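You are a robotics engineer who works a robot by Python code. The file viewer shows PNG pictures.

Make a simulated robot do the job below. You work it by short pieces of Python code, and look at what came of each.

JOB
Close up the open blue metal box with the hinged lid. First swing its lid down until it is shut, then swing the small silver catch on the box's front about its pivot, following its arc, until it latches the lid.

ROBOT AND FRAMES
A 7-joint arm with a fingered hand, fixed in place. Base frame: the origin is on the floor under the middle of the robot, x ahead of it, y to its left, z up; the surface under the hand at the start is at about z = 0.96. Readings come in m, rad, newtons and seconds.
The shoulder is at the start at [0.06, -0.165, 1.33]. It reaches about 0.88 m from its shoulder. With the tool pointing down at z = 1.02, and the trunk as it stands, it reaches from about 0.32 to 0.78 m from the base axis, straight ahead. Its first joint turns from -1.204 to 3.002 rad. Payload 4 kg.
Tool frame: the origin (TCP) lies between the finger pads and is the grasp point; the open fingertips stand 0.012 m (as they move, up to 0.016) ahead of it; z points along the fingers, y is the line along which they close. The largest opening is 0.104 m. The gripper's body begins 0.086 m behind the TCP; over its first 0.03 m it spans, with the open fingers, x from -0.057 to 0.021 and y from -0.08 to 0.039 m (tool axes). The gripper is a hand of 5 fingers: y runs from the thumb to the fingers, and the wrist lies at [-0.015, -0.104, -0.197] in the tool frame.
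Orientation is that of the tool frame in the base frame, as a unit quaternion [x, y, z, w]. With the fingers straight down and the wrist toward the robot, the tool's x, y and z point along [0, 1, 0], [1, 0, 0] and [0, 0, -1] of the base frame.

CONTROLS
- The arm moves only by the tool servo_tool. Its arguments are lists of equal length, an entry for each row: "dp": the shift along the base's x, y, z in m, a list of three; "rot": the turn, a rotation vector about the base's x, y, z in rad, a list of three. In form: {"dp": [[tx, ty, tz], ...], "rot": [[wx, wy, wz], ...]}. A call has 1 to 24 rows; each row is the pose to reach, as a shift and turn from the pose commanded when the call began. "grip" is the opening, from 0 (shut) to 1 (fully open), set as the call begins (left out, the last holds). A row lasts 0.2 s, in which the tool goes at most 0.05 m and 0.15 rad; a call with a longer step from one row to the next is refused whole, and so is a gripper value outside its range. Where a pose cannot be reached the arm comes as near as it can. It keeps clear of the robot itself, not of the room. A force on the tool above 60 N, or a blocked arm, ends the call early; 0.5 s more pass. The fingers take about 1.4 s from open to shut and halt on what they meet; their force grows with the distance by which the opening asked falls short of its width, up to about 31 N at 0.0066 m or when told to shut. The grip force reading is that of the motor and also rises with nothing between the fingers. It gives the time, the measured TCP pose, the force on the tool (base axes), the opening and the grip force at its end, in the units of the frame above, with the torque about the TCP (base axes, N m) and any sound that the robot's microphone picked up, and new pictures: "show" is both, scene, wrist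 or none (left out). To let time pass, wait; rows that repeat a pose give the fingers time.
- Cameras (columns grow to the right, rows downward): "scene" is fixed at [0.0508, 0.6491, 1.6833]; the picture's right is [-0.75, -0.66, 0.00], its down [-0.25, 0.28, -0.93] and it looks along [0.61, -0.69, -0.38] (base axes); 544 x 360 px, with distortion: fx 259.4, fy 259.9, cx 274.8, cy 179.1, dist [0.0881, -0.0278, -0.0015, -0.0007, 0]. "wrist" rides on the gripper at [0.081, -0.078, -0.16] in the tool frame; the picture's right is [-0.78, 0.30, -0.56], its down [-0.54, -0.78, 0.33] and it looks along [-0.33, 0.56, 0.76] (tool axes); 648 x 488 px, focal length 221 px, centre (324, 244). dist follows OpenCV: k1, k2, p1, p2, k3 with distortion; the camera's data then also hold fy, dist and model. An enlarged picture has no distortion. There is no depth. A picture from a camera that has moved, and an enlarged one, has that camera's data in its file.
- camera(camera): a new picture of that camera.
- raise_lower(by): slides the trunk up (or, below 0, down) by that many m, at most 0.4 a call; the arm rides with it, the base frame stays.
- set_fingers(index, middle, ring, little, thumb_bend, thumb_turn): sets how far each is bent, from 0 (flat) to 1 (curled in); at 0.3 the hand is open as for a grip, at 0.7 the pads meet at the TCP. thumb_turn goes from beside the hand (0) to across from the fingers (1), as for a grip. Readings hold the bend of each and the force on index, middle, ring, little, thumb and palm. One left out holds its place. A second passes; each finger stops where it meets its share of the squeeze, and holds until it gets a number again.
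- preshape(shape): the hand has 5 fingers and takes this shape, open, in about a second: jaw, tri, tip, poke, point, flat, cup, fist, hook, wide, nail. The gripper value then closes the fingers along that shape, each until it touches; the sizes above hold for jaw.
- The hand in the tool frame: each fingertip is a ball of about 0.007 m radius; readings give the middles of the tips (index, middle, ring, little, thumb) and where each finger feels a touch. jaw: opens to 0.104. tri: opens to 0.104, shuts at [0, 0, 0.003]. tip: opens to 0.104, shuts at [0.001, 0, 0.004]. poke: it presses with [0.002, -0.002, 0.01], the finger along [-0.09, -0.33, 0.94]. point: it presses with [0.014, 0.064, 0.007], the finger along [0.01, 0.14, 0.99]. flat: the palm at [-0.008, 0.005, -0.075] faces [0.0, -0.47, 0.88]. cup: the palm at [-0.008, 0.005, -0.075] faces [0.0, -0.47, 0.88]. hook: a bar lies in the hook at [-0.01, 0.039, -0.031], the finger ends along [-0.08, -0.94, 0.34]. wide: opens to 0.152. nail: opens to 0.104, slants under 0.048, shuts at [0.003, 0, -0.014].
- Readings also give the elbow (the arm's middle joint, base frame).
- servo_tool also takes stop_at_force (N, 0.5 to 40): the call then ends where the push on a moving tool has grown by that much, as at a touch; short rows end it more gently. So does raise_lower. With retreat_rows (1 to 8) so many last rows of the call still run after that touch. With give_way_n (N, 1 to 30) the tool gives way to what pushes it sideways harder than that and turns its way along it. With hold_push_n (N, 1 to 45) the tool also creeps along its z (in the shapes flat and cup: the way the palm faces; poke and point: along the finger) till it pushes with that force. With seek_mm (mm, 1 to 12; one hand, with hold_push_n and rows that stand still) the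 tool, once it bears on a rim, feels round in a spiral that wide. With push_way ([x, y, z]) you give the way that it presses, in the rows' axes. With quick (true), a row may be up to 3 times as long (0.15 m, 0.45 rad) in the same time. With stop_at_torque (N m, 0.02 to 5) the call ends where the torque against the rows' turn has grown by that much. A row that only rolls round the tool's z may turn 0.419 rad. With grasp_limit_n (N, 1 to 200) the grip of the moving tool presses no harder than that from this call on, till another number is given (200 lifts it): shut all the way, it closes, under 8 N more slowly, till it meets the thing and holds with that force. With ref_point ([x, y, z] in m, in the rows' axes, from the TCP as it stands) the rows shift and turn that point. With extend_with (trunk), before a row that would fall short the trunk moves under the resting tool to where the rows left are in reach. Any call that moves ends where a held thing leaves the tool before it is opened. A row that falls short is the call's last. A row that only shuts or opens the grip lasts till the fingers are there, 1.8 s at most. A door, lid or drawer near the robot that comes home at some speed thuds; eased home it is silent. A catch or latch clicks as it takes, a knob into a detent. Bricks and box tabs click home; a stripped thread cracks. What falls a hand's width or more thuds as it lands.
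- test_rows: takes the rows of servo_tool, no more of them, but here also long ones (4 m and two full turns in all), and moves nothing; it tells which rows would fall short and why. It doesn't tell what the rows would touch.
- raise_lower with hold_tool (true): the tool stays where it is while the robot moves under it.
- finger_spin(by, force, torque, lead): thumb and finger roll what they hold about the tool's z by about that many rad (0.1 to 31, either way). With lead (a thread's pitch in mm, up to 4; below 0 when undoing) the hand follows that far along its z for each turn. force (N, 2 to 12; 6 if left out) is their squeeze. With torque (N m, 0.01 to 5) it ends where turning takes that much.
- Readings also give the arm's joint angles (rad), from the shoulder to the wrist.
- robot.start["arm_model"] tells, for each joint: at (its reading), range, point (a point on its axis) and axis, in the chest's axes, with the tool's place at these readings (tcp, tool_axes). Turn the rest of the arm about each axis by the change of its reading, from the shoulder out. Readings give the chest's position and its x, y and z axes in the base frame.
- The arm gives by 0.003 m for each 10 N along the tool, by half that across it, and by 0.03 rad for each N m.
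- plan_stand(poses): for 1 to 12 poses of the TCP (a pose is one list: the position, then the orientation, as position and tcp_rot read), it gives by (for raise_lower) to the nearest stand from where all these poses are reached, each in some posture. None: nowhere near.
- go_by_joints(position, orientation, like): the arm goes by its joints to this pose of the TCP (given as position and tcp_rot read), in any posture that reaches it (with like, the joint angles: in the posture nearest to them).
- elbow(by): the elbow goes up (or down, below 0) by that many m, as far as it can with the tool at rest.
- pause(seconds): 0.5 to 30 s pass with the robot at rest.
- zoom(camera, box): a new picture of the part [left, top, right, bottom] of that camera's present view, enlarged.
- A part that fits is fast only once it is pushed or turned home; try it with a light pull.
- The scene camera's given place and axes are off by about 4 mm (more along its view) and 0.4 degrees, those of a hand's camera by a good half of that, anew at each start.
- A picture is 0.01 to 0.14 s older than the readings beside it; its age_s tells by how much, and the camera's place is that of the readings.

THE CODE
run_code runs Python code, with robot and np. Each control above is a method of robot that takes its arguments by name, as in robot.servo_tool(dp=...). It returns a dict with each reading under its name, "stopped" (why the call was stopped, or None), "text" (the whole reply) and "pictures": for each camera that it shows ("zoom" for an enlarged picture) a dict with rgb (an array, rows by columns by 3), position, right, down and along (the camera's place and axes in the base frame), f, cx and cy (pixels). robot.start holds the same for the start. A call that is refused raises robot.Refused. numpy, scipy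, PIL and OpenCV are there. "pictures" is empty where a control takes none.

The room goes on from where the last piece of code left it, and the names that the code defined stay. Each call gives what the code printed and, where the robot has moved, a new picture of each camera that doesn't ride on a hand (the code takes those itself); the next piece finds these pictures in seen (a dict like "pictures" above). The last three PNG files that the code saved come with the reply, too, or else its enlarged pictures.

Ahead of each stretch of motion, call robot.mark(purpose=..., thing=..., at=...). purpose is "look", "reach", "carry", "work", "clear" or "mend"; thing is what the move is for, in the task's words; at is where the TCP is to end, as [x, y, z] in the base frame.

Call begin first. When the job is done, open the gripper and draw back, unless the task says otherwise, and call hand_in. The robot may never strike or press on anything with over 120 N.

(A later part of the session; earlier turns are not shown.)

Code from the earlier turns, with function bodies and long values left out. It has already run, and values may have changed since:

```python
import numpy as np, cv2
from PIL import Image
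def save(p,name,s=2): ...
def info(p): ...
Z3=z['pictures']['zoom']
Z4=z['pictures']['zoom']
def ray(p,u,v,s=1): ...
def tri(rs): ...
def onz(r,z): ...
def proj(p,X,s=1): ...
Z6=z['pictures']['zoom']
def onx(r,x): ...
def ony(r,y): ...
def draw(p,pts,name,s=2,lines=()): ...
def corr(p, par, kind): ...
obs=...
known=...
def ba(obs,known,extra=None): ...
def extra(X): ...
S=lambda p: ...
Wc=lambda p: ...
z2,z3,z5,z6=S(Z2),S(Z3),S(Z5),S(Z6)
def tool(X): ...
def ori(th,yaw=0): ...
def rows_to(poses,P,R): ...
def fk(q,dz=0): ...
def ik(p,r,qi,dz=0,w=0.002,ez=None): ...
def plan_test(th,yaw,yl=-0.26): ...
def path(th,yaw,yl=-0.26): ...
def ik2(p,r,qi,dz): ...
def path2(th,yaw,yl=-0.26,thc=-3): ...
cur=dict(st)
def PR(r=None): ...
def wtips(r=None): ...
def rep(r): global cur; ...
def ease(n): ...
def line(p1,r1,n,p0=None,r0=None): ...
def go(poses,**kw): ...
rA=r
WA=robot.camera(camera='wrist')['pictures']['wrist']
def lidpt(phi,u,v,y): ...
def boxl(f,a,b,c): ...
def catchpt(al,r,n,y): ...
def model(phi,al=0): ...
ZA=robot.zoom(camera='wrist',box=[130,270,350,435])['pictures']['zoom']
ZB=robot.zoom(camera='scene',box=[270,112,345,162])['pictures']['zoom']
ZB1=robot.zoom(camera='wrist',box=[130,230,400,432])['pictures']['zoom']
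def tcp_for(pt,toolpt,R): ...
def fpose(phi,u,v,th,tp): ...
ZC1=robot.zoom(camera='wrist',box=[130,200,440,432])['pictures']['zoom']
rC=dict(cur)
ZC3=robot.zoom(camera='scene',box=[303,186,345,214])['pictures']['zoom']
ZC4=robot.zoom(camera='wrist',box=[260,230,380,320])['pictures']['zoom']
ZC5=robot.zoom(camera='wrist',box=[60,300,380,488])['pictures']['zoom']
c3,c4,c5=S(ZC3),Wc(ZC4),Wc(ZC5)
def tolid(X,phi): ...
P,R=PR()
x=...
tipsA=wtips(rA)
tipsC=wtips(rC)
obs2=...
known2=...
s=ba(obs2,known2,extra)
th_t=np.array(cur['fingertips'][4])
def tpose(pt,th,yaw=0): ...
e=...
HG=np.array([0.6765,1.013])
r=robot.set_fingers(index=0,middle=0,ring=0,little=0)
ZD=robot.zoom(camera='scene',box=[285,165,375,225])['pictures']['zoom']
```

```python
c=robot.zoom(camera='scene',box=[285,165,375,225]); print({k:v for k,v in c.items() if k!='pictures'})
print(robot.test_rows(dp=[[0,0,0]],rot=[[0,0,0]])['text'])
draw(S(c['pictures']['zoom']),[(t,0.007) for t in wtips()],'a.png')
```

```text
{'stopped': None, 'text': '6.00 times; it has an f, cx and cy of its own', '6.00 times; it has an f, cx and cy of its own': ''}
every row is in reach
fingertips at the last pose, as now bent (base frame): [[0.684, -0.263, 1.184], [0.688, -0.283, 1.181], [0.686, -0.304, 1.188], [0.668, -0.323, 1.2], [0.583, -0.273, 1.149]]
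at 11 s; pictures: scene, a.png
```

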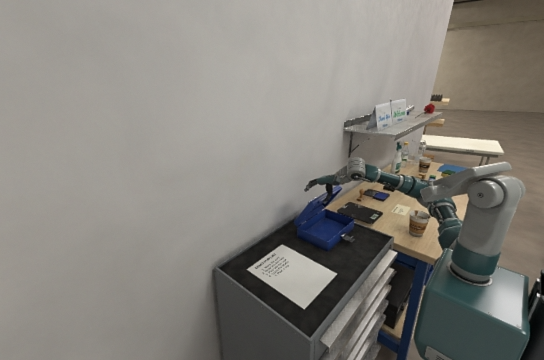

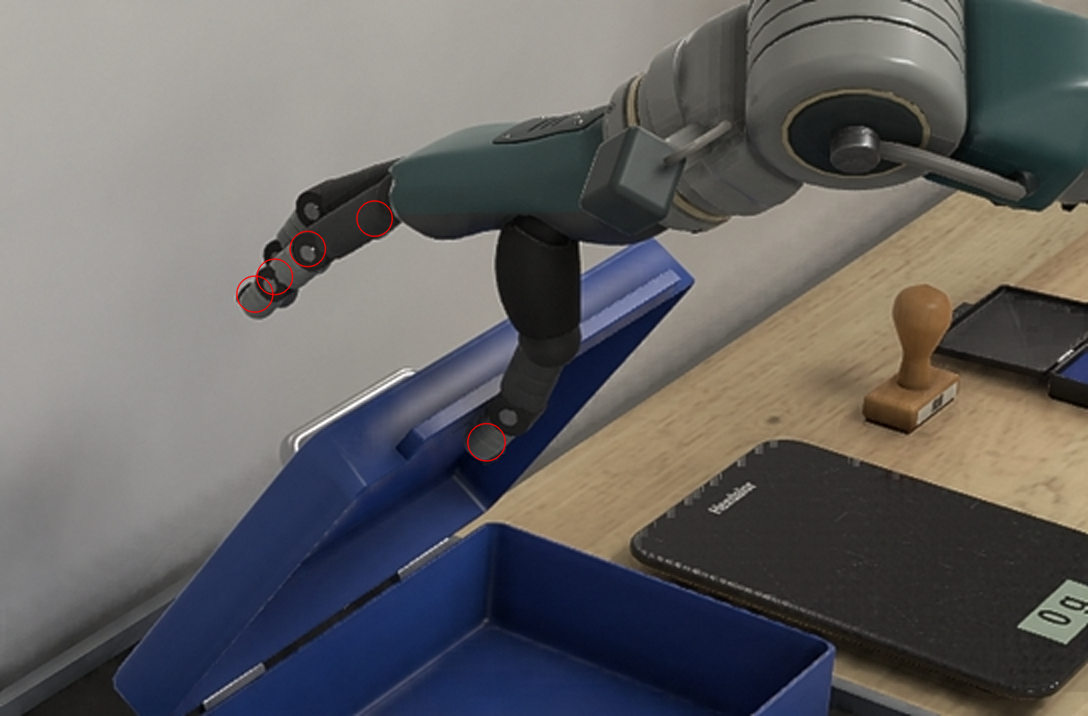

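```python
th_t=np.array(cur['fingertips'][4])
T=wtips()[4]; d=np.array([T[0]-HG[0],T[2]-HG[1]]); r0=np.linalg.norm(d); psi0=np.degrees(np.arctan2(d[1],-d[0])); print(r0,psi0)
def polar(r_,psi,y): 
    a=np.radians(psi); return np.array([HG[0]-r_*np.cos(a),y,HG[1]+r_*np.sin(a)])
ps=[tpose(polar(r0+(0.177-r0)*s_,psi0+(14-psi0)*s_,-0.2735),12.7+(26-12.7)*s_,6*s_) for s_ in ease(13)]
t_=robot.test_rows(**rows_to(ps,*PR()))['text']; print(t_)
if t_.startswith('every'):
    r=go(ps); print(cur['fingertips'])
ZE=robot.zoom(camera='scene',box=[295,190,385,250])['pictures']['zoom']; draw(S(ZE),[(t,0.007) for t in wtips()],'a.png',lines=model(18))
ZE2=robot.zoom(camera='wrist',box=[150,220,450,445])['pictures']['zoom']; draw(Wc(ZE2),[(t,0.007) for t in wtips()],'b.png')
```

```text
0.16493038615736194 54.85878767050891
every row is in reach
fingertips at the last pose, as now bent (base frame): [[0.595, -0.254, 1.114], [0.602, -0.273, 1.112], [0.6, -0.295, 1.119], [0.582, -0.316, 1.126], [0.506, -0.273, 1.057]]
t 14.2 stopped None P [ 0.528  -0.2703  1.0718] th 26.0 F [-1.9, -0.7, -1.2] T [0.02, -0.06, 0.0] ff [0.1, 0.0, 0.1, 0.1, 2.1, 0.0] bend [0.0, 0.0, 0.0, 0.0, 0.0, 1.0]
q [1.614, 1.51, -1.538, 2.255, -2.346, 0.81, -2.176] elbow [0.1015, -0.5055, 1.1848]
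[[ 0.6016 -0.2514  1.1358]
 [ 0.6149 -0.2721  1.136 ]
 [ 0.608  -0.2948  1.1363]
 [ 0.5851 -0.3177  1.1382]
 [ 0.5045 -0.2728  1.0569]]
{'touch': [None, None, None, None, [0.0006, -0.0107, -0.0193]], "joints allow a turn about the tool's z of": [5.585, -0.349]}
[[0.0111, 0.0957, -0.0243], [-0.0109, 0.1057, -0.0197], [-0.0327, 0.0975, -0.0242], [-0.053, 0.0757, -0.0372], [0.0, -0.0278, 0.003]]
at 14 s; pictures: scene, a.png, b.png
```

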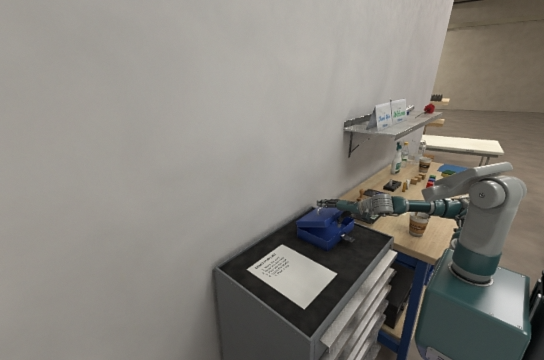

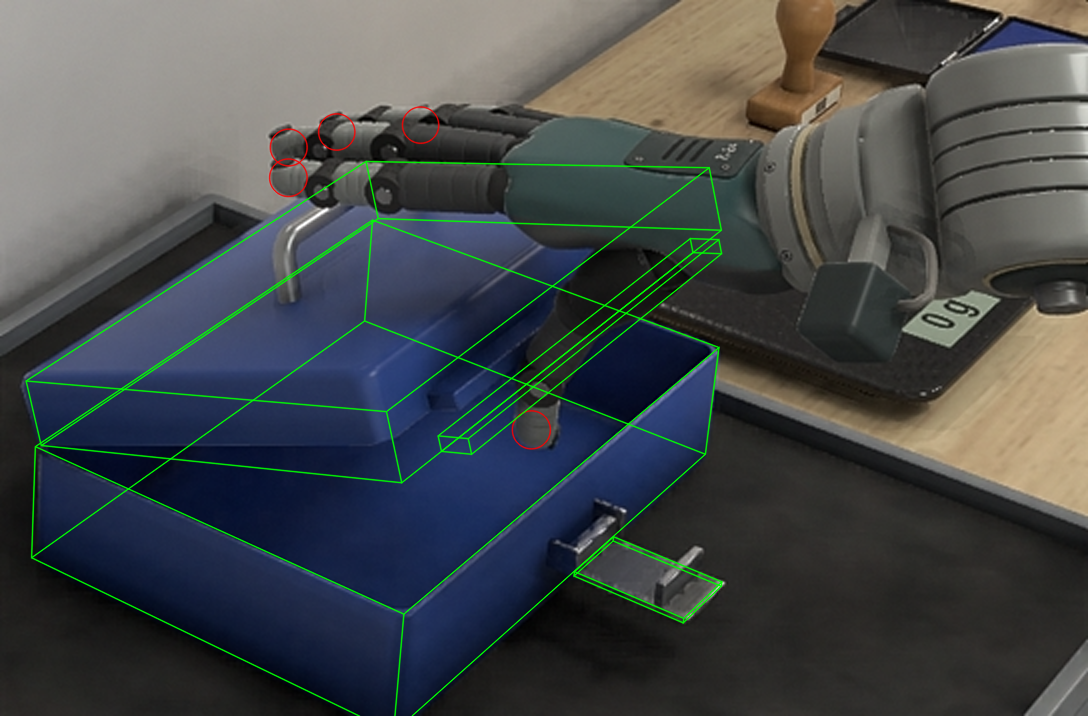

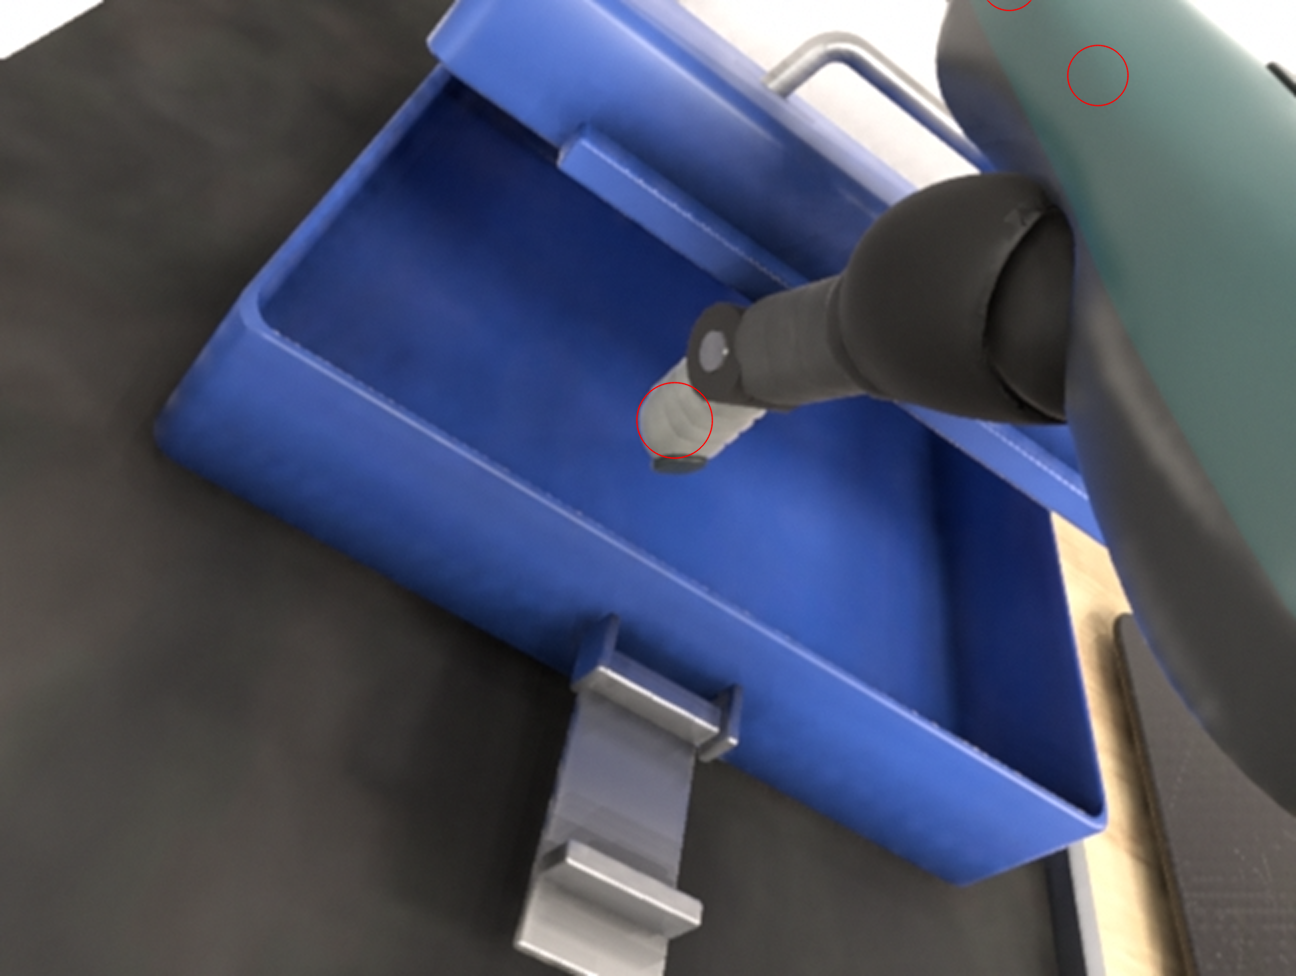

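```python
rE=dict(cur); print(cur['text'])
ZE3=robot.zoom(camera='wrist',box=[130,200,440,432])['pictures']['zoom']
ZE4=robot.zoom(camera='scene',box=[322,204,358,228])['pictures']['zoom']
Image.fromarray(np.hstack([ZC1['rgb'],ZE3['rgb']])).save('a.png')
g=dict(ZE4); g['rgb']=(255*(ZE4['rgb']/255.)**0.6).astype(np.uint8); save(g,'b.png')
P,R=PR()
x,e=tri([ray(S(ZE),538,393,2),ray(Wc(ZE2),712,350,2)]); print('IP',x,e,R.inv().apply(x-P))
```

```text
t: 14.2
position: [0.528, -0.2703, 1.0718]
tcp_rot: [0.651, 0.725, 0.17, 0.149]
ft_force: [-1.9, -0.7, -1.2]
torque: [0.02, -0.06, 0.0]
opening: 0.1118
finger_force: 1.1
shape: fingers
bend: [0.0, 0.0, 0.0, 0.0, 0.0, 1.0]
finger forces: [0.1, 0.0, 0.1, 0.1, 2.1, 0.0]
fingertips: [[0.0111, 0.0957, -0.0243], [-0.0109, 0.1057, -0.0197], [-0.0327, 0.0975, -0.0242], [-0.053, 0.0757, -0.0372], [0.0, -0.0278, 0.003]]
touch: [-, -, -, -, [0.0006, -0.0107, -0.0193]]
joint angles: [1.614, 1.51, -1.538, 2.255, -2.346, 0.81, -2.176]
elbow: [0.1015, -0.5055, 1.1848]
joints allow a turn about the tool's z of: [5.585, -0.349]
trunk travel left (down, up): [-0.675, 0.235]
chest position: [0.0007, -0.0045, 1.1819]
chest axes: [[1.0, 0.0, -0.0009], [0.0, 1.0, 0.0038], [0.0009, -0.0038, 1.0]]
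IP [ 0.4995 -0.2647  1.079 ] [np.float64(0.0007770452832760788), np.float64(0.0007770452832763386)] [ 0.0087 -0.0217 -0.0186]
at 14 s; pictures: a.png, b.png
```

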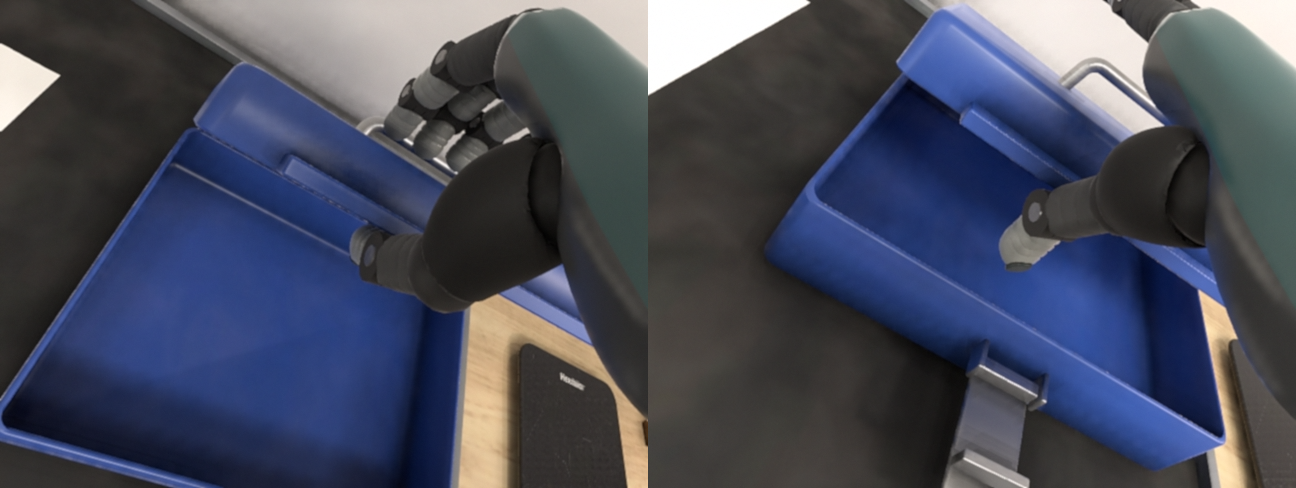

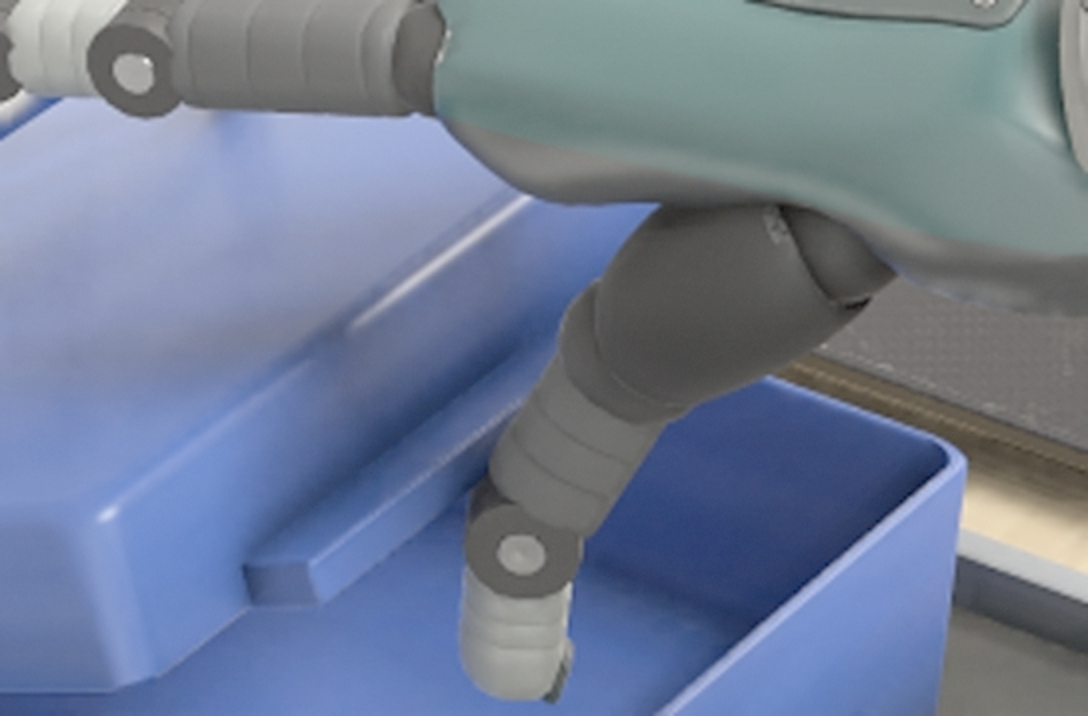

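```python
tc=np.array(cur['touch'][4]); P,R=PR(); Tc=P+R.apply(tc); d=np.array([Tc[0]-HG[0],Tc[2]-HG[1]]); r0=np.linalg.norm(d); psi0=np.degrees(np.arctan2(d[1],-d[0])); print(Tc,r0,psi0)
def arc2(th1,yaw1,n=12,psi1=-0.8):
    t=np.arange(1,n+1)/n; ss=0.25*t+0.75*(3*t**2-2*t**3)
    out=[]
    for s_ in ss:
        R_=ori(26+(th1-26)*s_,6+(yaw1-6)*s_); out.append((tcp_for(polar(r0,psi0+(psi1-psi0)*s_,Tc[1]),tc,R_),R_))
    return out
for th1,yaw1 in ((34,10),(36,12),(38,12),(38,16),(40,16),(42,20)):
    ps=arc2(th1,yaw1); print(th1,yaw1,robot.test_rows(**rows_to(ps,*PR()))['text'])
    q=np.array(cur['joint angles'])
    for i,(p,r_) in enumerate(ps):
        q,e,pts=ik2(np.array(p),r_,q,-0.15)
        if i in (5,8,11): print('  ',np.round(q,2),round(e,4),np.round(pts[3],2),np.round(pts[5],2))
```

```text
[ 0.5099 -0.2717  1.0844] 0.18122265584951852 23.210205390434513
34 10 every row is in reach
fingertips at the last pose, as now bent (base frame): [[0.579, -0.247, 1.074], [0.593, -0.266, 1.077], [0.587, -0.289, 1.075], [0.566, -0.314, 1.074], [0.494, -0.273, 0.983]]
   [ 1.    1.58 -1.09  2.29 -2.61  0.64 -2.02] 0.0 [ 0.08 -0.5   1.18] [ 0.33 -0.31  1.16]
   [ 1.23  1.59 -1.44  2.29 -2.86  0.56 -1.85] 0.0 [ 0.07 -0.5   1.18] [ 0.33 -0.32  1.12]
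   [ 2.34  1.63 -2.57  2.27 -2.86  0.52 -1.9 ] 0.003 [ 0.07 -0.5   1.16] [ 0.32 -0.32  1.11]
36 12 every row is in reach
fingertips at the last pose, as now bent (base frame): [[0.575, -0.245, 1.077], [0.59, -0.263, 1.08], [0.585, -0.287, 1.078], [0.565, -0.312, 1.076], [0.495, -0.273, 0.983]]
   [ 1.08  1.59 -1.18  2.29 -2.63  0.61 -2.01] 0.0 [ 0.07 -0.5   1.18] [ 0.33 -0.31  1.15]
   [ 2.15  1.62 -2.36  2.28 -2.86  0.51 -1.89] 0.0003 [ 0.07 -0.5   1.17] [ 0.32 -0.32  1.12]
   [ 2.34  1.66 -2.57  2.26 -2.86  0.44 -1.94] 0.0044 [ 0.06 -0.5   1.15] [ 0.32 -0.33  1.11]
38 12 every row is in reach
fingertips at the last pose, as now bent (base frame): [[0.573, -0.245, 1.08], [0.587, -0.264, 1.083], [0.583, -0.287, 1.081], [0.563, -0.313, 1.078], [0.496, -0.273, 0.983]]
   [ 1.13  1.59 -1.25  2.29 -2.68  0.59 -1.97] 0.0 [ 0.07 -0.5   1.18] [ 0.33 -0.31  1.15]
   [ 2.37  1.65 -2.57  2.28 -2.86  0.5  -1.92] 0.0018 [ 0.06 -0.5   1.16] [ 0.32 -0.32  1.12]
   [ 2.35  1.68 -2.57  2.25 -2.86  0.42 -1.96] 0.0072 [ 0.05 -0.5   1.15] [ 0.32 -0.33  1.11]
38 16 every row is in reach
fingertips at the last pose, as now bent (base frame): [[0.571, -0.24, 1.08], [0.587, -0.257, 1.083], [0.583, -0.281, 1.081], [0.566, -0.308, 1.078], [0.496, -0.273, 0.983]]
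   [ 1.18  1.6  -1.3   2.27 -2.64  0.54 -2.02] 0.0 [ 0.07 -0.5   1.18] [ 0.33 -0.32  1.15]
   [ 2.21  1.65 -2.42  2.25 -2.86  0.41 -1.93] 0.0002 [ 0.06 -0.5   1.16] [ 0.32 -0.33  1.11]
   [ 2.33  1.69 -2.57  2.23 -2.86  0.33 -1.99] 0.0041 [ 0.05 -0.5   1.15] [ 0.32 -0.34  1.1 ]
40 16 every row is in reach
fingertips at the last pose, as now bent (base frame): [[0.569, -0.241, 1.083], [0.584, -0.258, 1.087], [0.581, -0.282, 1.084], [0.563, -0.309, 1.08], [0.497, -0.273, 0.983]]
   [ 1.25  1.6  -1.38  2.28 -2.69  0.53 -1.99] 0.0 [ 0.07 -0.5   1.18] [ 0.33 -0.32  1.15]
   [ 2.36  1.68 -2.57  2.25 -2.86  0.4  -1.97] 0.0015 [ 0.05 -0.5   1.15] [ 0.32 -0.33  1.11]
   [ 2.34  1.71 -2.57  2.22 -2.86  0.3  -2.01] 0.007 [ 0.05 -0.5   1.14] [ 0.32 -0.35  1.1 ]
42 20 every row is in reach
fingertips at the last pose, as now bent (base frame): [[0.564, -0.237, 1.086], [0.58, -0.253, 1.09], [0.579, -0.277, 1.087], [0.563, -0.305, 1.082], [0.498, -0.273, 0.983]]
   [ 1.36  1.61 -1.49  2.27 -2.69  0.47 -2.  ] 0.0 [ 0.07 -0.5   1.18] [ 0.33 -0.33  1.14]
   [ 2.36  1.7  -2.57  2.23 -2.86  0.3  -2.  ] 0.001 [ 0.05 -0.5   1.14] [ 0.32 -0.34  1.1 ]
   [ 2.33  1.73 -2.57  2.19 -2.86  0.18 -2.05] 0.0067 [ 0.04 -0.5   1.14] [ 0.32 -0.36  1.09]
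at 14 s; pictures: scene
```

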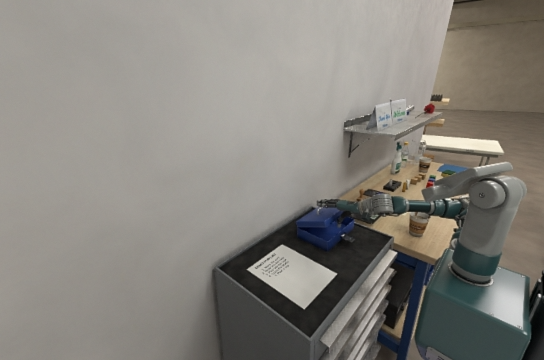

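```python
for dz in (-0.15,-0.21,-0.25):
  for th1,yaw1 in ((33,14),(36,12),(38,14)):
    ps=arc2(th1,yaw1); print(dz,th1,yaw1)
    ps=ps+[tpose([0.435,-0.3215,0.975],30,yaw1),tpose([0.455,-0.3215,0.971],30,yaw1),tpose([0.488,-0.3215,1.028],30,yaw1)]
    q=np.array(cur['joint angles'])
    for i,(p,r_) in enumerate(ps):
        q,e,pts=ik2(np.array(p),r_,q,dz)
        if i in (0,8,11,12,13,14): print('  ',np.round(q,2),round(e,4),np.round(pts[3],2),np.round(pts[5],2))
```

```text
-0.15 33 14
   [ 1.43  1.52 -1.35  2.25 -2.34  0.8  -2.2 ] 0.0 [ 0.1  -0.5   1.18] [ 0.35 -0.31  1.2 ]
   [ 1.29  1.6  -1.49  2.26 -2.75  0.48 -1.96] 0.0 [ 0.07 -0.5   1.18] [ 0.33 -0.32  1.13]
   [ 1.82  1.61 -2.07  2.24 -2.86  0.43 -1.9 ] 0.0001 [ 0.07 -0.5   1.17] [ 0.33 -0.33  1.11]
   [ 1.58  1.85 -1.84  2.28 -2.47  0.29 -2.35] 0.0 [-0.01 -0.5   1.17] [ 0.28 -0.38  1.11]
   [ 1.62  1.78 -1.87  2.23 -2.51  0.3  -2.3 ] 0.0 [ 0.01 -0.5   1.17] [ 0.3  -0.38  1.11]
   [ 1.    1.72 -1.11  2.17 -2.22  0.35 -2.43] 0.0 [ 0.04 -0.5   1.2 ] [ 0.33 -0.38  1.16]
-0.15 36 12
   [ 1.43  1.52 -1.35  2.25 -2.34  0.8  -2.2 ] 0.0 [ 0.1  -0.5   1.18] [ 0.35 -0.3   1.2 ]
   [ 2.15  1.62 -2.36  2.28 -2.86  0.51 -1.89] 0.0003 [ 0.07 -0.5   1.17] [ 0.32 -0.32  1.12]
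   [ 2.34  1.66 -2.57  2.26 -2.86  0.44 -1.94] 0.0044 [ 0.06 -0.5   1.15] [ 0.32 -0.33  1.11]
   [ 1.71  1.86 -1.94  2.3  -2.51  0.35 -2.32] 0.0 [-0.02 -0.5   1.16] [ 0.27 -0.37  1.11]
   [ 1.71  1.79 -1.96  2.25 -2.57  0.35 -2.24] 0.0 [ 0.01 -0.5   1.16] [ 0.29 -0.37  1.11]
   [ 1.27  1.7  -1.35  2.19 -2.27  0.41 -2.39] 0.0 [ 0.04 -0.5   1.19] [ 0.33 -0.37  1.16]
-0.15 38 14
   [ 1.43  1.52 -1.35  2.25 -2.34  0.8  -2.2 ] 0.0 [ 0.1  -0.5   1.18] [ 0.35 -0.31  1.2 ]
   [ 2.36  1.66 -2.57  2.27 -2.86  0.46 -1.94] 0.0005 [ 0.06 -0.5   1.15] [ 0.32 -0.33  1.11]
   [ 2.34  1.69 -2.57  2.24 -2.86  0.37 -1.98] 0.0057 [ 0.05 -0.5   1.15] [ 0.32 -0.34  1.1 ]
   [ 1.61  1.85 -1.85  2.28 -2.45  0.3  -2.37] 0.0 [-0.01 -0.5   1.17] [ 0.28 -0.38  1.11]
   [ 1.62  1.78 -1.88  2.23 -2.51  0.3  -2.31] 0.0 [ 0.01 -0.5   1.17] [ 0.3  -0.38  1.11]
   [ 1.01  1.72 -1.11  2.17 -2.22  0.35 -2.43] 0.0 [ 0.04 -0.5   1.2 ] [ 0.33 -0.38  1.16]
-0.21 33 14
   [ 1.64  1.49 -1.36  2.22 -2.12  0.92 -2.33] 0.0 [ 0.11 -0.5   1.13] [ 0.35 -0.3   1.2 ]
   [ 1.1   1.62 -1.09  2.28 -2.38  0.56 -2.22] 0.0 [ 0.06 -0.5   1.13] [ 0.33 -0.32  1.13]
   [ 1.27  1.63 -1.32  2.27 -2.47  0.49 -2.18] 0.0 [ 0.06 -0.5   1.12] [ 0.33 -0.33  1.11]
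   [ 1.01  1.9  -1.16  2.31 -2.27  0.26 -2.34] 0.0 [-0.02 -0.49  1.18] [ 0.28 -0.38  1.11]
   [ 0.97  1.84 -1.12  2.26 -2.28  0.29 -2.33] 0.0 [ 0.01 -0.5   1.17] [ 0.3  -0.38  1.11]
   [ 0.33  1.97 -0.43  2.16 -2.13  0.2  -2.25] 0.0 [ 0.04 -0.48  1.24] [ 0.33 -0.38  1.16]
-0.21 36 12
   [ 1.64  1.49 -1.36  2.22 -2.13  0.92 -2.33] 0.0 [ 0.11 -0.5   1.13] [ 0.35 -0.3   1.2 ]
   [ 1.31  1.63 -1.32  2.3  -2.53  0.57 -2.09] 0.0 [ 0.06 -0.5   1.12] [ 0.32 -0.32  1.12]
   [ 1.54  1.64 -1.61  2.3  -2.66  0.5  -2.02] 0.0 [ 0.06 -0.5   1.12] [ 0.32 -0.32  1.1 ]
   [ 1.17  1.88 -1.29  2.33 -2.29  0.34 -2.33] 0.0 [-0.02 -0.49  1.16] [ 0.27 -0.37  1.11]
   [ 1.15  1.82 -1.26  2.28 -2.31  0.36 -2.32] 0.0 [ 0.   -0.5   1.15] [ 0.29 -0.37  1.11]
   [ 0.4   1.91 -0.46  2.18 -2.14  0.29 -2.26] 0.0 [ 0.04 -0.49  1.22] [ 0.33 -0.37  1.16]
-0.21 38 14
   [ 1.64  1.49 -1.36  2.22 -2.13  0.92 -2.33] 0.0 [ 0.11 -0.5   1.13] [ 0.35 -0.31  1.2 ]
   [ 1.42  1.64 -1.45  2.29 -2.56  0.51 -2.09] 0.0 [ 0.06 -0.5   1.12] [ 0.32 -0.33  1.11]
   [ 1.68  1.65 -1.77  2.29 -2.71  0.43 -2.01] 0.0 [ 0.05 -0.5   1.11] [ 0.32 -0.33  1.09]
   [ 1.02  1.9  -1.17  2.31 -2.26  0.27 -2.35] 0.0 [-0.02 -0.49  1.17] [ 0.28 -0.38  1.11]
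   [ 0.97  1.84 -1.12  2.26 -2.28  0.29 -2.33] 0.0 [ 0.01 -0.5   1.17] [ 0.3  -0.38  1.11]
   [ 0.33  1.97 -0.43  2.16 -2.13  0.2  -2.25] 0.0 [ 0.04 -0.48  1.24] [ 0.33 -0.38  1.16]
-0.25 33 14
   [ 1.77  1.46 -1.36  2.17 -2.01  1.01 -2.39] 0.0 [ 0.12 -0.5   1.1 ] [ 0.35 -0.3   1.2 ]
   [ 1.11  1.61 -0.96  2.26 -2.18  0.65 -2.36] 0.0 [ 0.07 -0.5   1.09] [ 0.33 -0.32  1.13]
   [ 0.72  1.66 -0.65  2.27 -2.28  0.53 -2.27] 0.0 [ 0.06 -0.5   1.1 ] [ 0.33 -0.33  1.11]
   [ 0.69  2.03 -0.81  2.31 -2.16  0.18 -2.28] 0.0 [-0.02 -0.48  1.19] [ 0.28 -0.38  1.11]
   [ 0.62  1.96 -0.73  2.26 -2.18  0.22 -2.28] 0.0 [ 0.   -0.48  1.18] [ 0.3  -0.38  1.11]
   [ 0.23  2.19 -0.36  2.14 -2.01  0.05 -2.19] 0.0 [ 0.04 -0.44  1.27] [ 0.33 -0.38  1.16]
-0.25 36 12
   [ 1.77  1.46 -1.36  2.18 -2.01  1.01 -2.39] 0.0 [ 0.12 -0.5   1.1 ] [ 0.35 -0.3   1.2 ]
   [ 1.16  1.62 -1.03  2.29 -2.31  0.63 -2.23] 0.0 [ 0.06 -0.5   1.09] [ 0.32 -0.32  1.12]
   [ 1.29  1.64 -1.23  2.3  -2.43  0.55 -2.17] 0.0 [ 0.06 -0.5   1.09] [ 0.32 -0.32  1.1 ]
   [ 0.81  1.98 -0.88  2.32 -2.17  0.28 -2.29] 0.0 [-0.02 -0.48  1.17] [ 0.27 -0.37  1.11]
   [ 0.73  1.92 -0.8   2.27 -2.2   0.3  -2.27] 0.0 [ 0.   -0.49  1.17] [ 0.29 -0.37  1.11]
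   [ 0.28  2.11 -0.35  2.15 -2.    0.17 -2.24] 0.0 [ 0.03 -0.46  1.25] [ 0.33 -0.37  1.16]
-0.25 38 14
   [ 1.77  1.46 -1.36  2.18 -2.01  1.   -2.39] 0.0 [ 0.12 -0.5   1.09] [ 0.35 -0.31  1.2 ]
   [ 1.15  1.64 -1.04  2.29 -2.34  0.56 -2.23] 0.0 [ 0.06 -0.5   1.09] [ 0.32 -0.33  1.11]
   [ 1.42  1.66 -1.38  2.29 -2.45  0.48 -2.17] 0.0 [ 0.05 -0.5   1.08] [ 0.32 -0.33  1.09]
   [ 0.7   2.03 -0.82  2.31 -2.15  0.19 -2.29] 0.0 [-0.02 -0.48  1.19] [ 0.28 -0.38  1.11]
   [ 0.62  1.96 -0.73  2.26 -2.18  0.22 -2.28] 0.0 [ 0.   -0.48  1.18] [ 0.3  -0.38  1.11]
   [ 0.23  2.19 -0.36  2.14 -2.01  0.05 -2.19] 0.0 [ 0.04 -0.44  1.27] [ 0.33 -0.38  1.16]
at 14 s; pictures: none, as the robot has not moved
```

```python
robot.mark(purpose='work',thing='lid of the blue metal box',at=[0.515,-0.268,1.003])
r=robot.raise_lower(by=-0.08,hold_tool=True); rep(r); print(cur['fingertips'])
ZF=robot.zoom(camera='scene',box=[310,200,370,240])['pictures']['zoom']; draw(S(ZF),[(t,0.007) for t in wtips()],'a.png',lines=model(22.6))
```

```text
t 16.1 stopped None P [ 0.5277 -0.2699  1.0733] th 26.0 F [-2.7, -0.5, -0.7] T [0.0, -0.04, 0.0] ff [0.1, 0.1, 0.0, 0.0, 2.5, 0.0] bend [0.0, 0.0, 0.0, 0.0, 0.0, 1.0]
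q [1.826, 1.463, -1.477, 2.199, -2.063, 0.97, -2.342] elbow [0.1127, -0.5009, 1.1146]
[[ 0.6013 -0.251   1.1373]
 [ 0.6146 -0.2717  1.1375]
 [ 0.6077 -0.2944  1.1378]
 [ 0.5848 -0.3173  1.1397]
 [ 0.5042 -0.2724  1.0584]]
{'touch': [None, None, None, None, [0.0, -0.0109, -0.0187]]}
[[0.0111, 0.0957, -0.0243], [-0.0109, 0.1057, -0.0197], [-0.0327, 0.0975, -0.0242], [-0.053, 0.0757, -0.0372], [0.0, -0.0278, 0.003]]
at 16 s; pictures: scene, a.png
```

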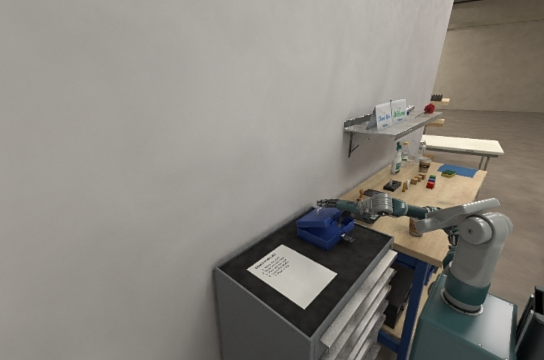

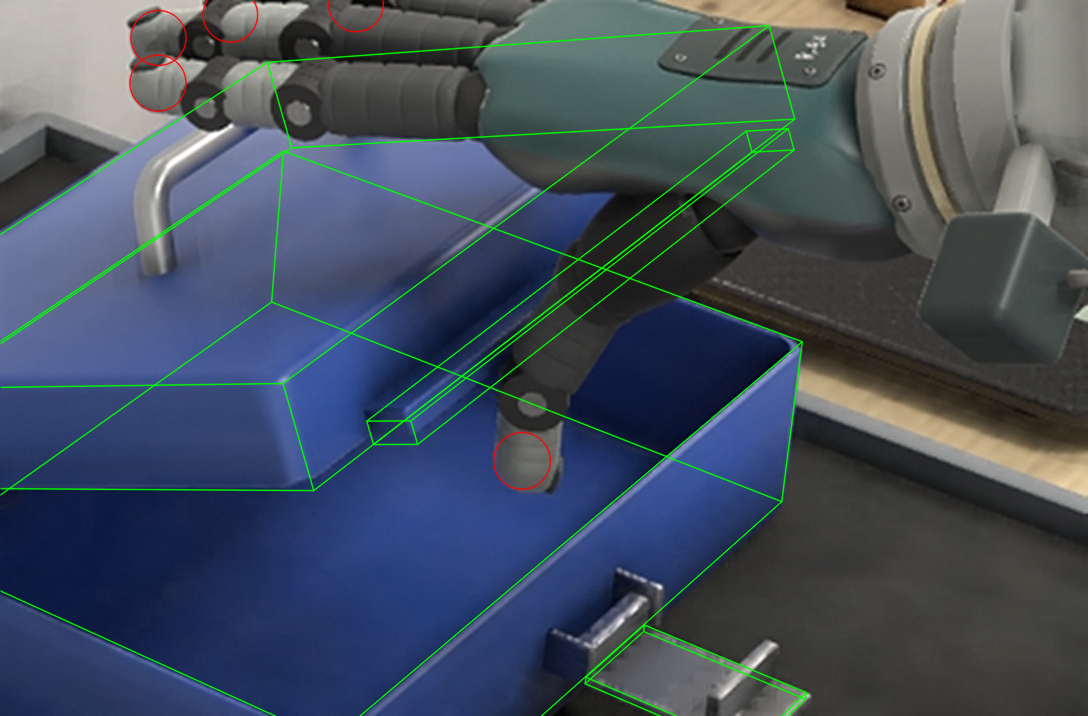

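```python
tc=np.array(cur['touch'][4]); P,R=PR(); Tc=P+R.apply(tc); d=np.array([Tc[0]-HG[0],Tc[2]-HG[1]]); r0=np.linalg.norm(d); psi0=np.degrees(np.arctan2(d[1],-d[0])); print(Tc,r0,psi0)
ps=arc2(38,11,n=13,psi1=-0.7)
t_=robot.test_rows(**rows_to(ps,*PR()))['text']; print(t_)
if t_.startswith('every'):
    robot.mark(purpose='work',thing='lid of the blue metal box',at=[float(v) for v in ps[-1][0]])
    r=go(ps); print(cur['text'])
ZG=robot.zoom(camera='scene',box=[292,203,382,263])['pictures']['zoom']; draw(S(ZG),[],'a.png',lines=model(0)); save(ZG,'b.png')
ZG2=robot.zoom(camera='wrist',box=[150,200,450,425])['pictures']['zoom']; save(ZG2,'c.png')
```

```text
[ 0.5098 -0.2719  1.0853] 0.18170601199278136 23.443562935728224
every row is in reach
fingertips at the last pose, as now bent (base frame): [[0.573, -0.247, 1.08], [0.587, -0.265, 1.083], [0.582, -0.289, 1.08], [0.562, -0.314, 1.078], [0.495, -0.273, 0.983]]
t 19.2 stopped None P [ 0.5143 -0.269   1.0016] th 37.6 F [-1.0, 0.5, 0.3] T [-0.02, -0.01, -0.02] ff [0.1, 0.1, 0.0, 0.1, 0.3, 0.0] bend [0.0, 0.0, 0.0, 0.0, 0.0, 1.0]
q [1.623, 1.639, -1.648, 2.325, -2.669, 0.546, -1.995] elbow [0.0557, -0.5047, 1.0982]
[[ 0.5725 -0.2472  1.0812]
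 [ 0.5861 -0.2662  1.0823]
 [ 0.5812 -0.2894  1.0808]
 [ 0.5604 -0.3141  1.0775]
 [ 0.4965 -0.2723  0.983 ]]
{"joints allow a turn about the tool's z of": [5.585, -0.175], 'heard': 'thud'}
t: 19.2
position: [0.5143, -0.269, 1.0016]
tcp_rot: [0.601, 0.729, 0.252, 0.207]
ft_force: [-1.0, 0.5, 0.3]
torque: [-0.02, -0.01, -0.02]
opening: 0.1113
finger_force: 0.3
shape: fingers
bend: [0.0, 0.0, 0.0, 0.0, 0.0, 1.0]
finger forces: [0.1, 0.1, 0.0, 0.1, 0.3, 0.0]
fingertips: [[0.0104, 0.0973, -0.0248], [-0.0109, 0.1057, -0.0197], [-0.0327, 0.0975, -0.0242], [-0.053, 0.0757, -0.0372], [0.0001, -0.0257, 0.0035]]
joint angles: [1.623, 1.639, -1.648, 2.325, -2.669, 0.546, -1.995]
elbow: [0.0557, -0.5047, 1.0982]
joints allow a turn about the tool's z of: [5.585, -0.175]
trunk travel left (down, up): [-0.595, 0.315]
chest position: [0.0016, -0.0047, 1.1006]
chest axes: [[1.0, 0.0001, -0.0011], [-0.0001, 1.0, 0.0037], [0.0011, -0.0037, 1.0]]
heard: thud
at 19 s; pictures: scene, a.png, b.png, c.png
```

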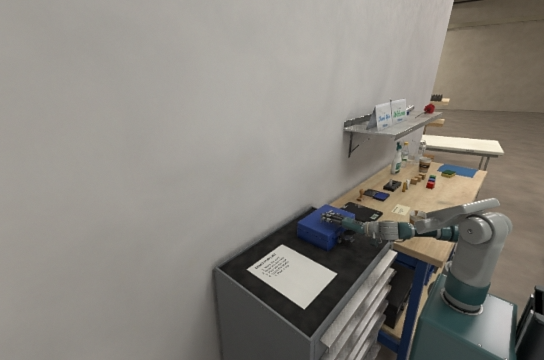

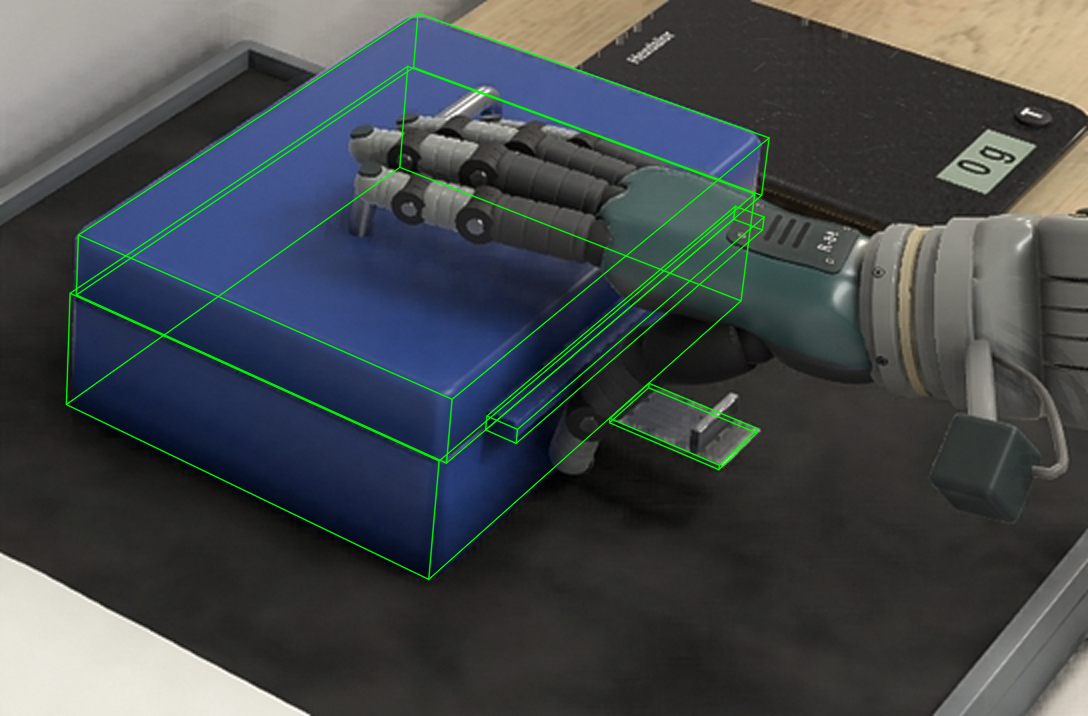

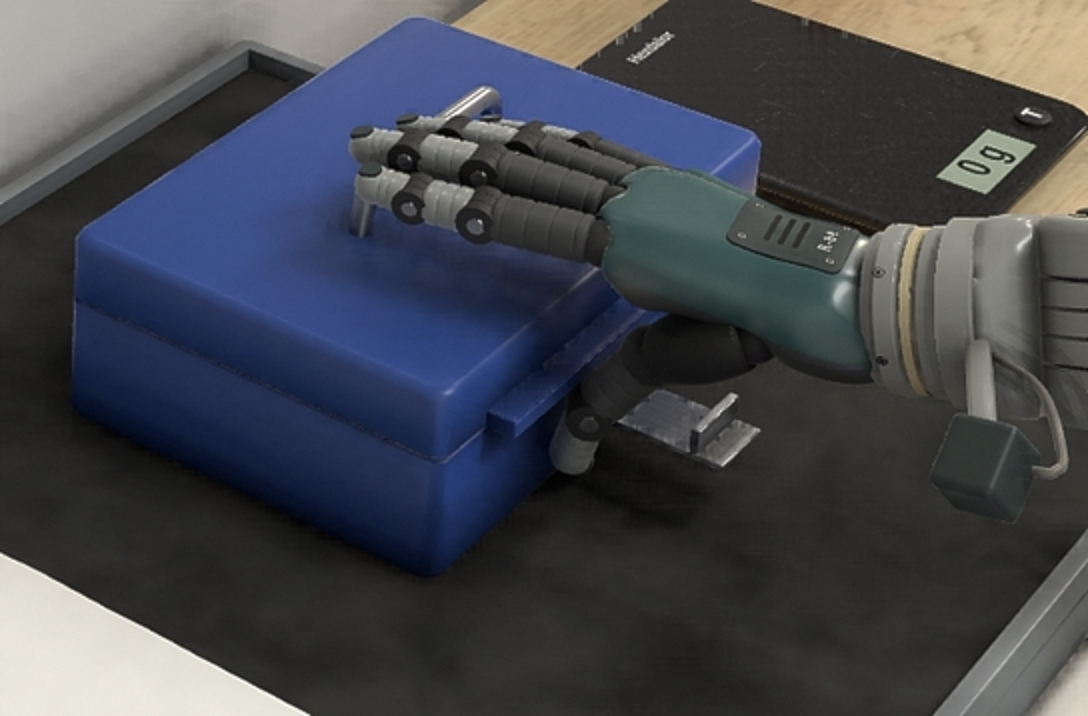

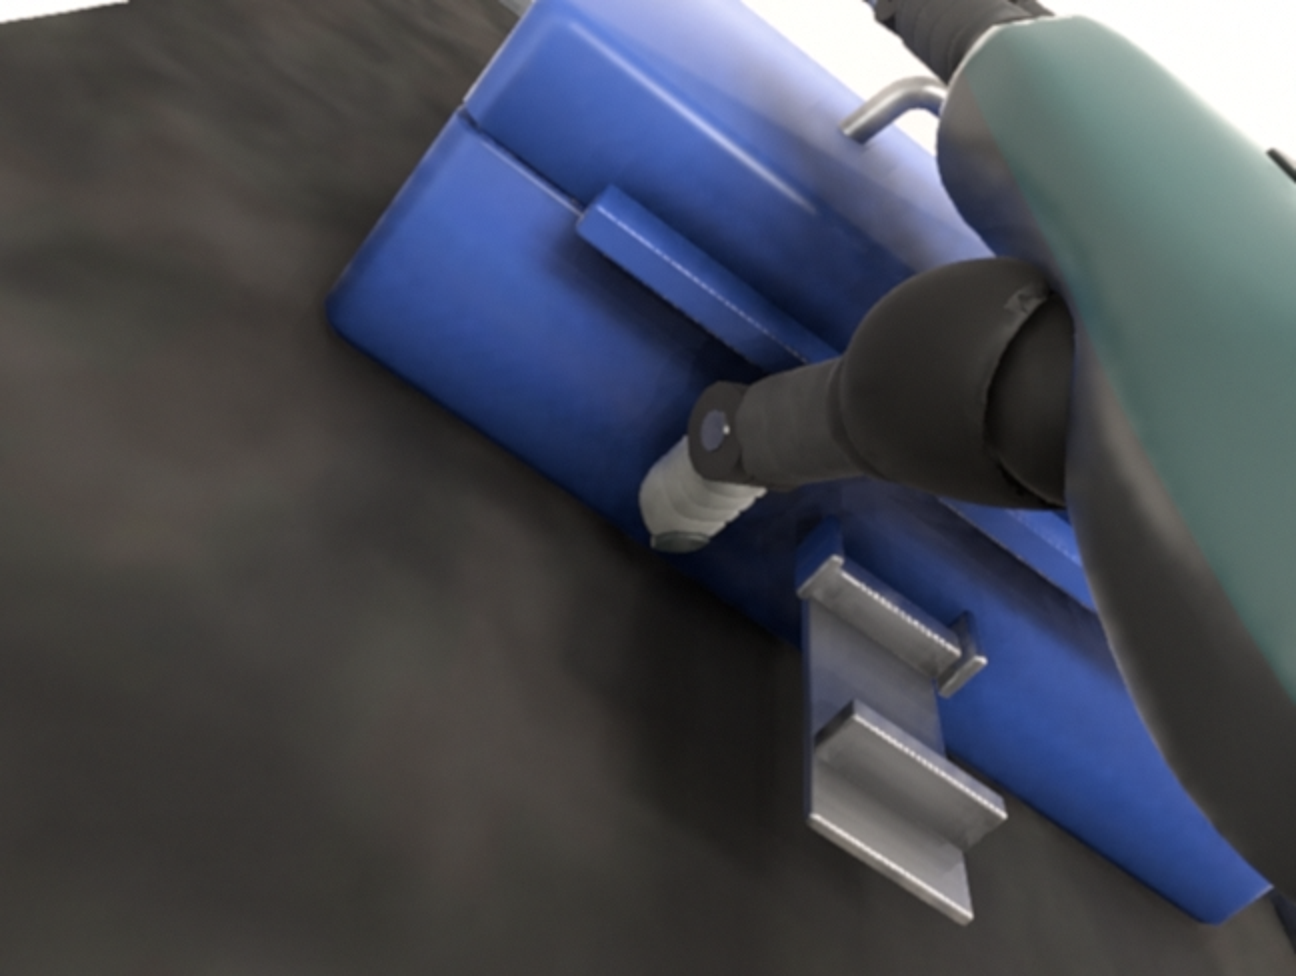

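```python
rG=dict(cur)
ZG3=robot.zoom(camera='scene',box=[330,225,366,249])['pictures']['zoom']
g2,e2,z3=Wc(ZG2),Wc(ZE2),S(Z3)
for n,a,b,c in [('tip L',(658,514),(812,817),(518,942)),('tip R',(754,420),(970,918),None),('tooth L',(600,427),(854,712),(568,858)),('tooth R',(697,338),(1005,815),(700,920)),('br L top',(386,338),(838,560),(604,668)),('br L bot',(384,405),(803,598),(575,690)),('br R top',(506,238),(984,662),(736,742))]:
    rs=[ray(z3,*a,2),ray(g2,*b,2)]+([ray(e2,*c,2)] if c else [])
    x,e=tri(rs); print(n,x,np.round(e,4), tri(rs[1:])[0] if c else '')
x,e=tri([ray(S(ZG),517,421,2),ray(g2,592,207,2)]); print('lip top L',x,e)
x,e=tri([ray(S(ZG),517,438,2),ray(g2,578,232,2)]); print('lip bot L',x,e)
x,e=tri([ray(S(ZG),430,577,2),ray(g2,327,318,2),ray(e2,155,435,2)]); print('FL bot',x,e)
for a in [(420,392),(560,484),(1100,846),(1200,917)]: print('bottom edge',onx(ray(g2,*a,2),0.508))
for a in [(300,525),(500,634),(900,850)]: print('bottom edge e2',onx(ray(e2,*a,2),0.508))
g=dict(ZG3); g['rgb']=(255*(ZG3['rgb']/255.)**0.7).astype(np.uint8); save(g,'a.png')
```

```text
tip L [ 0.4511 -0.3047  0.9813] [0.0013 0.0008 0.0011] [ 0.4528 -0.3056  0.9797]
tip R [ 0.4475 -0.3303  0.9854] [0.0002 0.0002] 
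tooth L [ 0.4616 -0.3045  0.9921] [0.0012 0.0012 0.0013] [ 0.4633 -0.3054  0.9909]
tooth R [ 0.4619 -0.3361  0.9918] [0.0016 0.0011 0.0013] [ 0.4639 -0.3375  0.9905]
br L top [ 0.4957 -0.3028  0.9926] [0.0007 0.001  0.0009] [ 0.4978 -0.3038  0.9908]
br L bot [ 0.4949 -0.3027  0.9817] [0.001  0.0006 0.001 ] [ 0.4966 -0.3035  0.9805]
br R top [ 0.4949 -0.3388  0.9932] [0.001  0.0011 0.0011] [ 0.4974 -0.3405  0.9914]
lip top L [ 0.4947 -0.2261  1.0208] [np.float64(0.0012323973691673452), np.float64(0.0012323973691675412)]
lip bot L [ 0.4943 -0.2263  1.0149] [np.float64(0.00017337166387823073), np.float64(0.00017337166387821018)]
FL bot [ 0.5106 -0.1993  0.9623] [np.float64(0.0010494588030110308), np.float64(0.0002528427587050253), np.float64(0.0012706270502386998)]
bottom edge [ 0.508  -0.222   0.9619]
bottom edge [ 0.508  -0.255   0.9627]
bottom edge [ 0.508  -0.4017  0.9646]
bottom edge [ 0.508  -0.4335  0.9641]
bottom edge e2 [ 0.508  -0.2355  0.9657]
bottom edge e2 [ 0.508  -0.2885  0.9658]
bottom edge e2 [ 0.508  -0.4154  0.9669]
at 19 s; pictures: a.png
```

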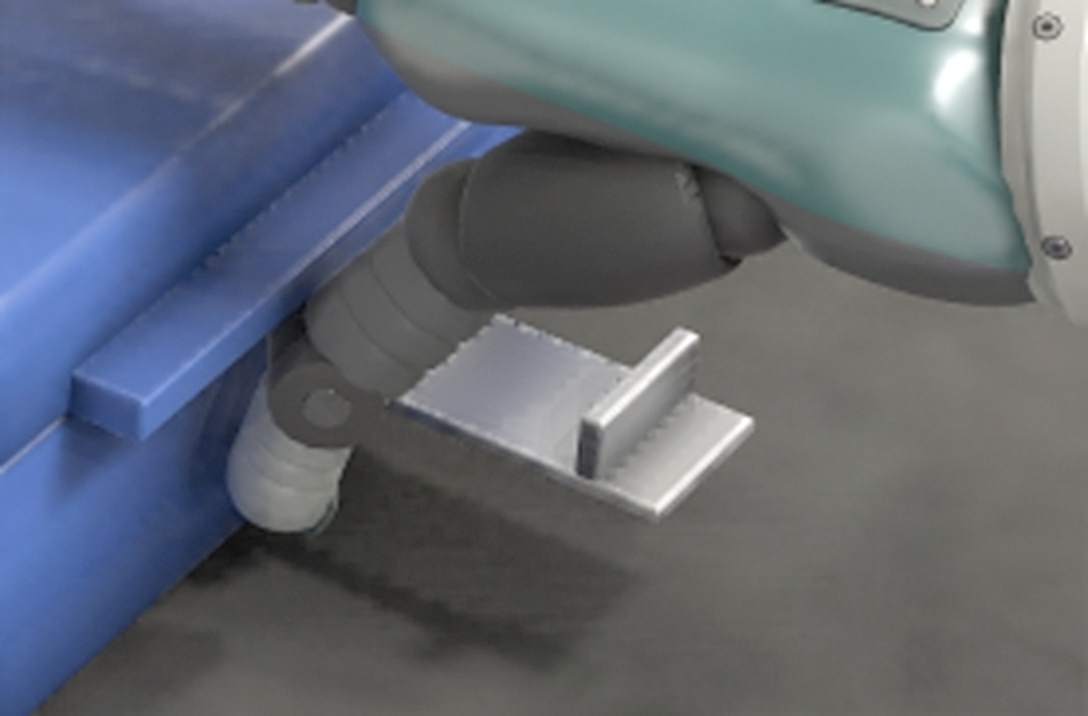

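```python
from scipy.interpolate import CubicSpline
th_t=np.array(cur['fingertips'][4]); T=wtips()[4]
def spline(pts,n,ss=None):
    pts=np.array(pts); s=np.r_[0,np.cumsum(np.linalg.norm(np.diff(pts,axis=0),axis=1))]; s/=s[-1]
    return CubicSpline(s,pts,bc_type='natural')(ease(n) if ss is None else ss)
pp=spline([T,[0.472,-0.273,0.985],[0.445,-0.283,0.991],[0.429,-0.302,0.996],[0.424,-0.321,0.998]],8)
ps=[tpose(p,37.6+(32-37.6)*s_**1.5,11-1*s_) for p,s_ in zip(pp,ease(8))]
t_=robot.test_rows(**rows_to(ps,*PR()))['text']; print(t_)
if t_.startswith('every'):
    robot.mark(purpose='reach',thing='silver catch on the front of the box',at=[0.47,-0.318,0.984])
    r=go(ps)
    r=robot.set_fingers(thumb_bend=0.62,thumb_turn=1.0); rep(r); print(cur['fingertips'])
ZH=robot.zoom(camera='scene',box=[322,208,388,252])['pictures']['zoom']; draw(S(ZH),[(t,0.007) for t in wtips()],'a.png')
ZH2=robot.zoom(camera='wrist',box=[150,200,450,425])['pictures']['zoom']; draw(Wc(ZH2),[(t,0.007) for t in wtips()],'b.png')
```

```text
every row is in reach
fingertips at the last pose, as now bent (base frame): [[0.511, -0.295, 1.087], [0.525, -0.314, 1.088], [0.519, -0.337, 1.086], [0.498, -0.362, 1.086], [0.425, -0.321, 0.998]]
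t 21.9 stopped None P [ 0.4445 -0.3186  1.0142] th 31.6 F [0.0, 0.2, -0.7] T [-0.01, 0.03, 0.0] ff [0.1, 0.0, 0.0, 0.0, 0.0, 0.0] bend [0.0, 0.0, 0.0, 0.0, 0.0, 1.0]
q [1.531, 1.913, -1.421, 2.395, -2.091, 0.534, -2.489] elbow [-0.0355, -0.4918, 1.1039]
[[ 0.5101 -0.2946  1.0872]
 [ 0.5244 -0.3154  1.0869]
 [ 0.5189 -0.3385  1.0865]
 [ 0.4974 -0.3628  1.0861]
 [ 0.4248 -0.322   0.9976]]
{"joints allow a turn about the tool's z of": [0.524, 0.0]}
t 23.2 stopped None P [ 0.4448 -0.3188  1.0141] th 31.6 F [-0.4, 0.2, 0.2] T [-0.01, 0.01, 0.02] ff [0.0, 0.0, 0.0, 0.0, 0.0, 0.1] bend [0.0, 0.0, 0.0, 0.0, 0.32, 1.0]
q [1.531, 1.911, -1.421, 2.395, -2.093, 0.534, -2.489] elbow [-0.0355, -0.4918, 1.1039]
[[ 0.511  -0.2951  1.0873]
 [ 0.5247 -0.3156  1.0868]
 [ 0.5192 -0.3387  1.0864]
 [ 0.4977 -0.363   1.086 ]
 [ 0.4205 -0.3254  0.9916]]
{'mean force': [0.03, -0.1, 0.07]}
[[0.0116, 0.0976, -0.0255], [-0.0109, 0.1057, -0.0197], [-0.0327, 0.0975, -0.0242], [-0.053, 0.0757, -0.0372], [-0.0022, -0.0332, 0.0058]]
at 23 s; pictures: scene, a.png, b.png
```

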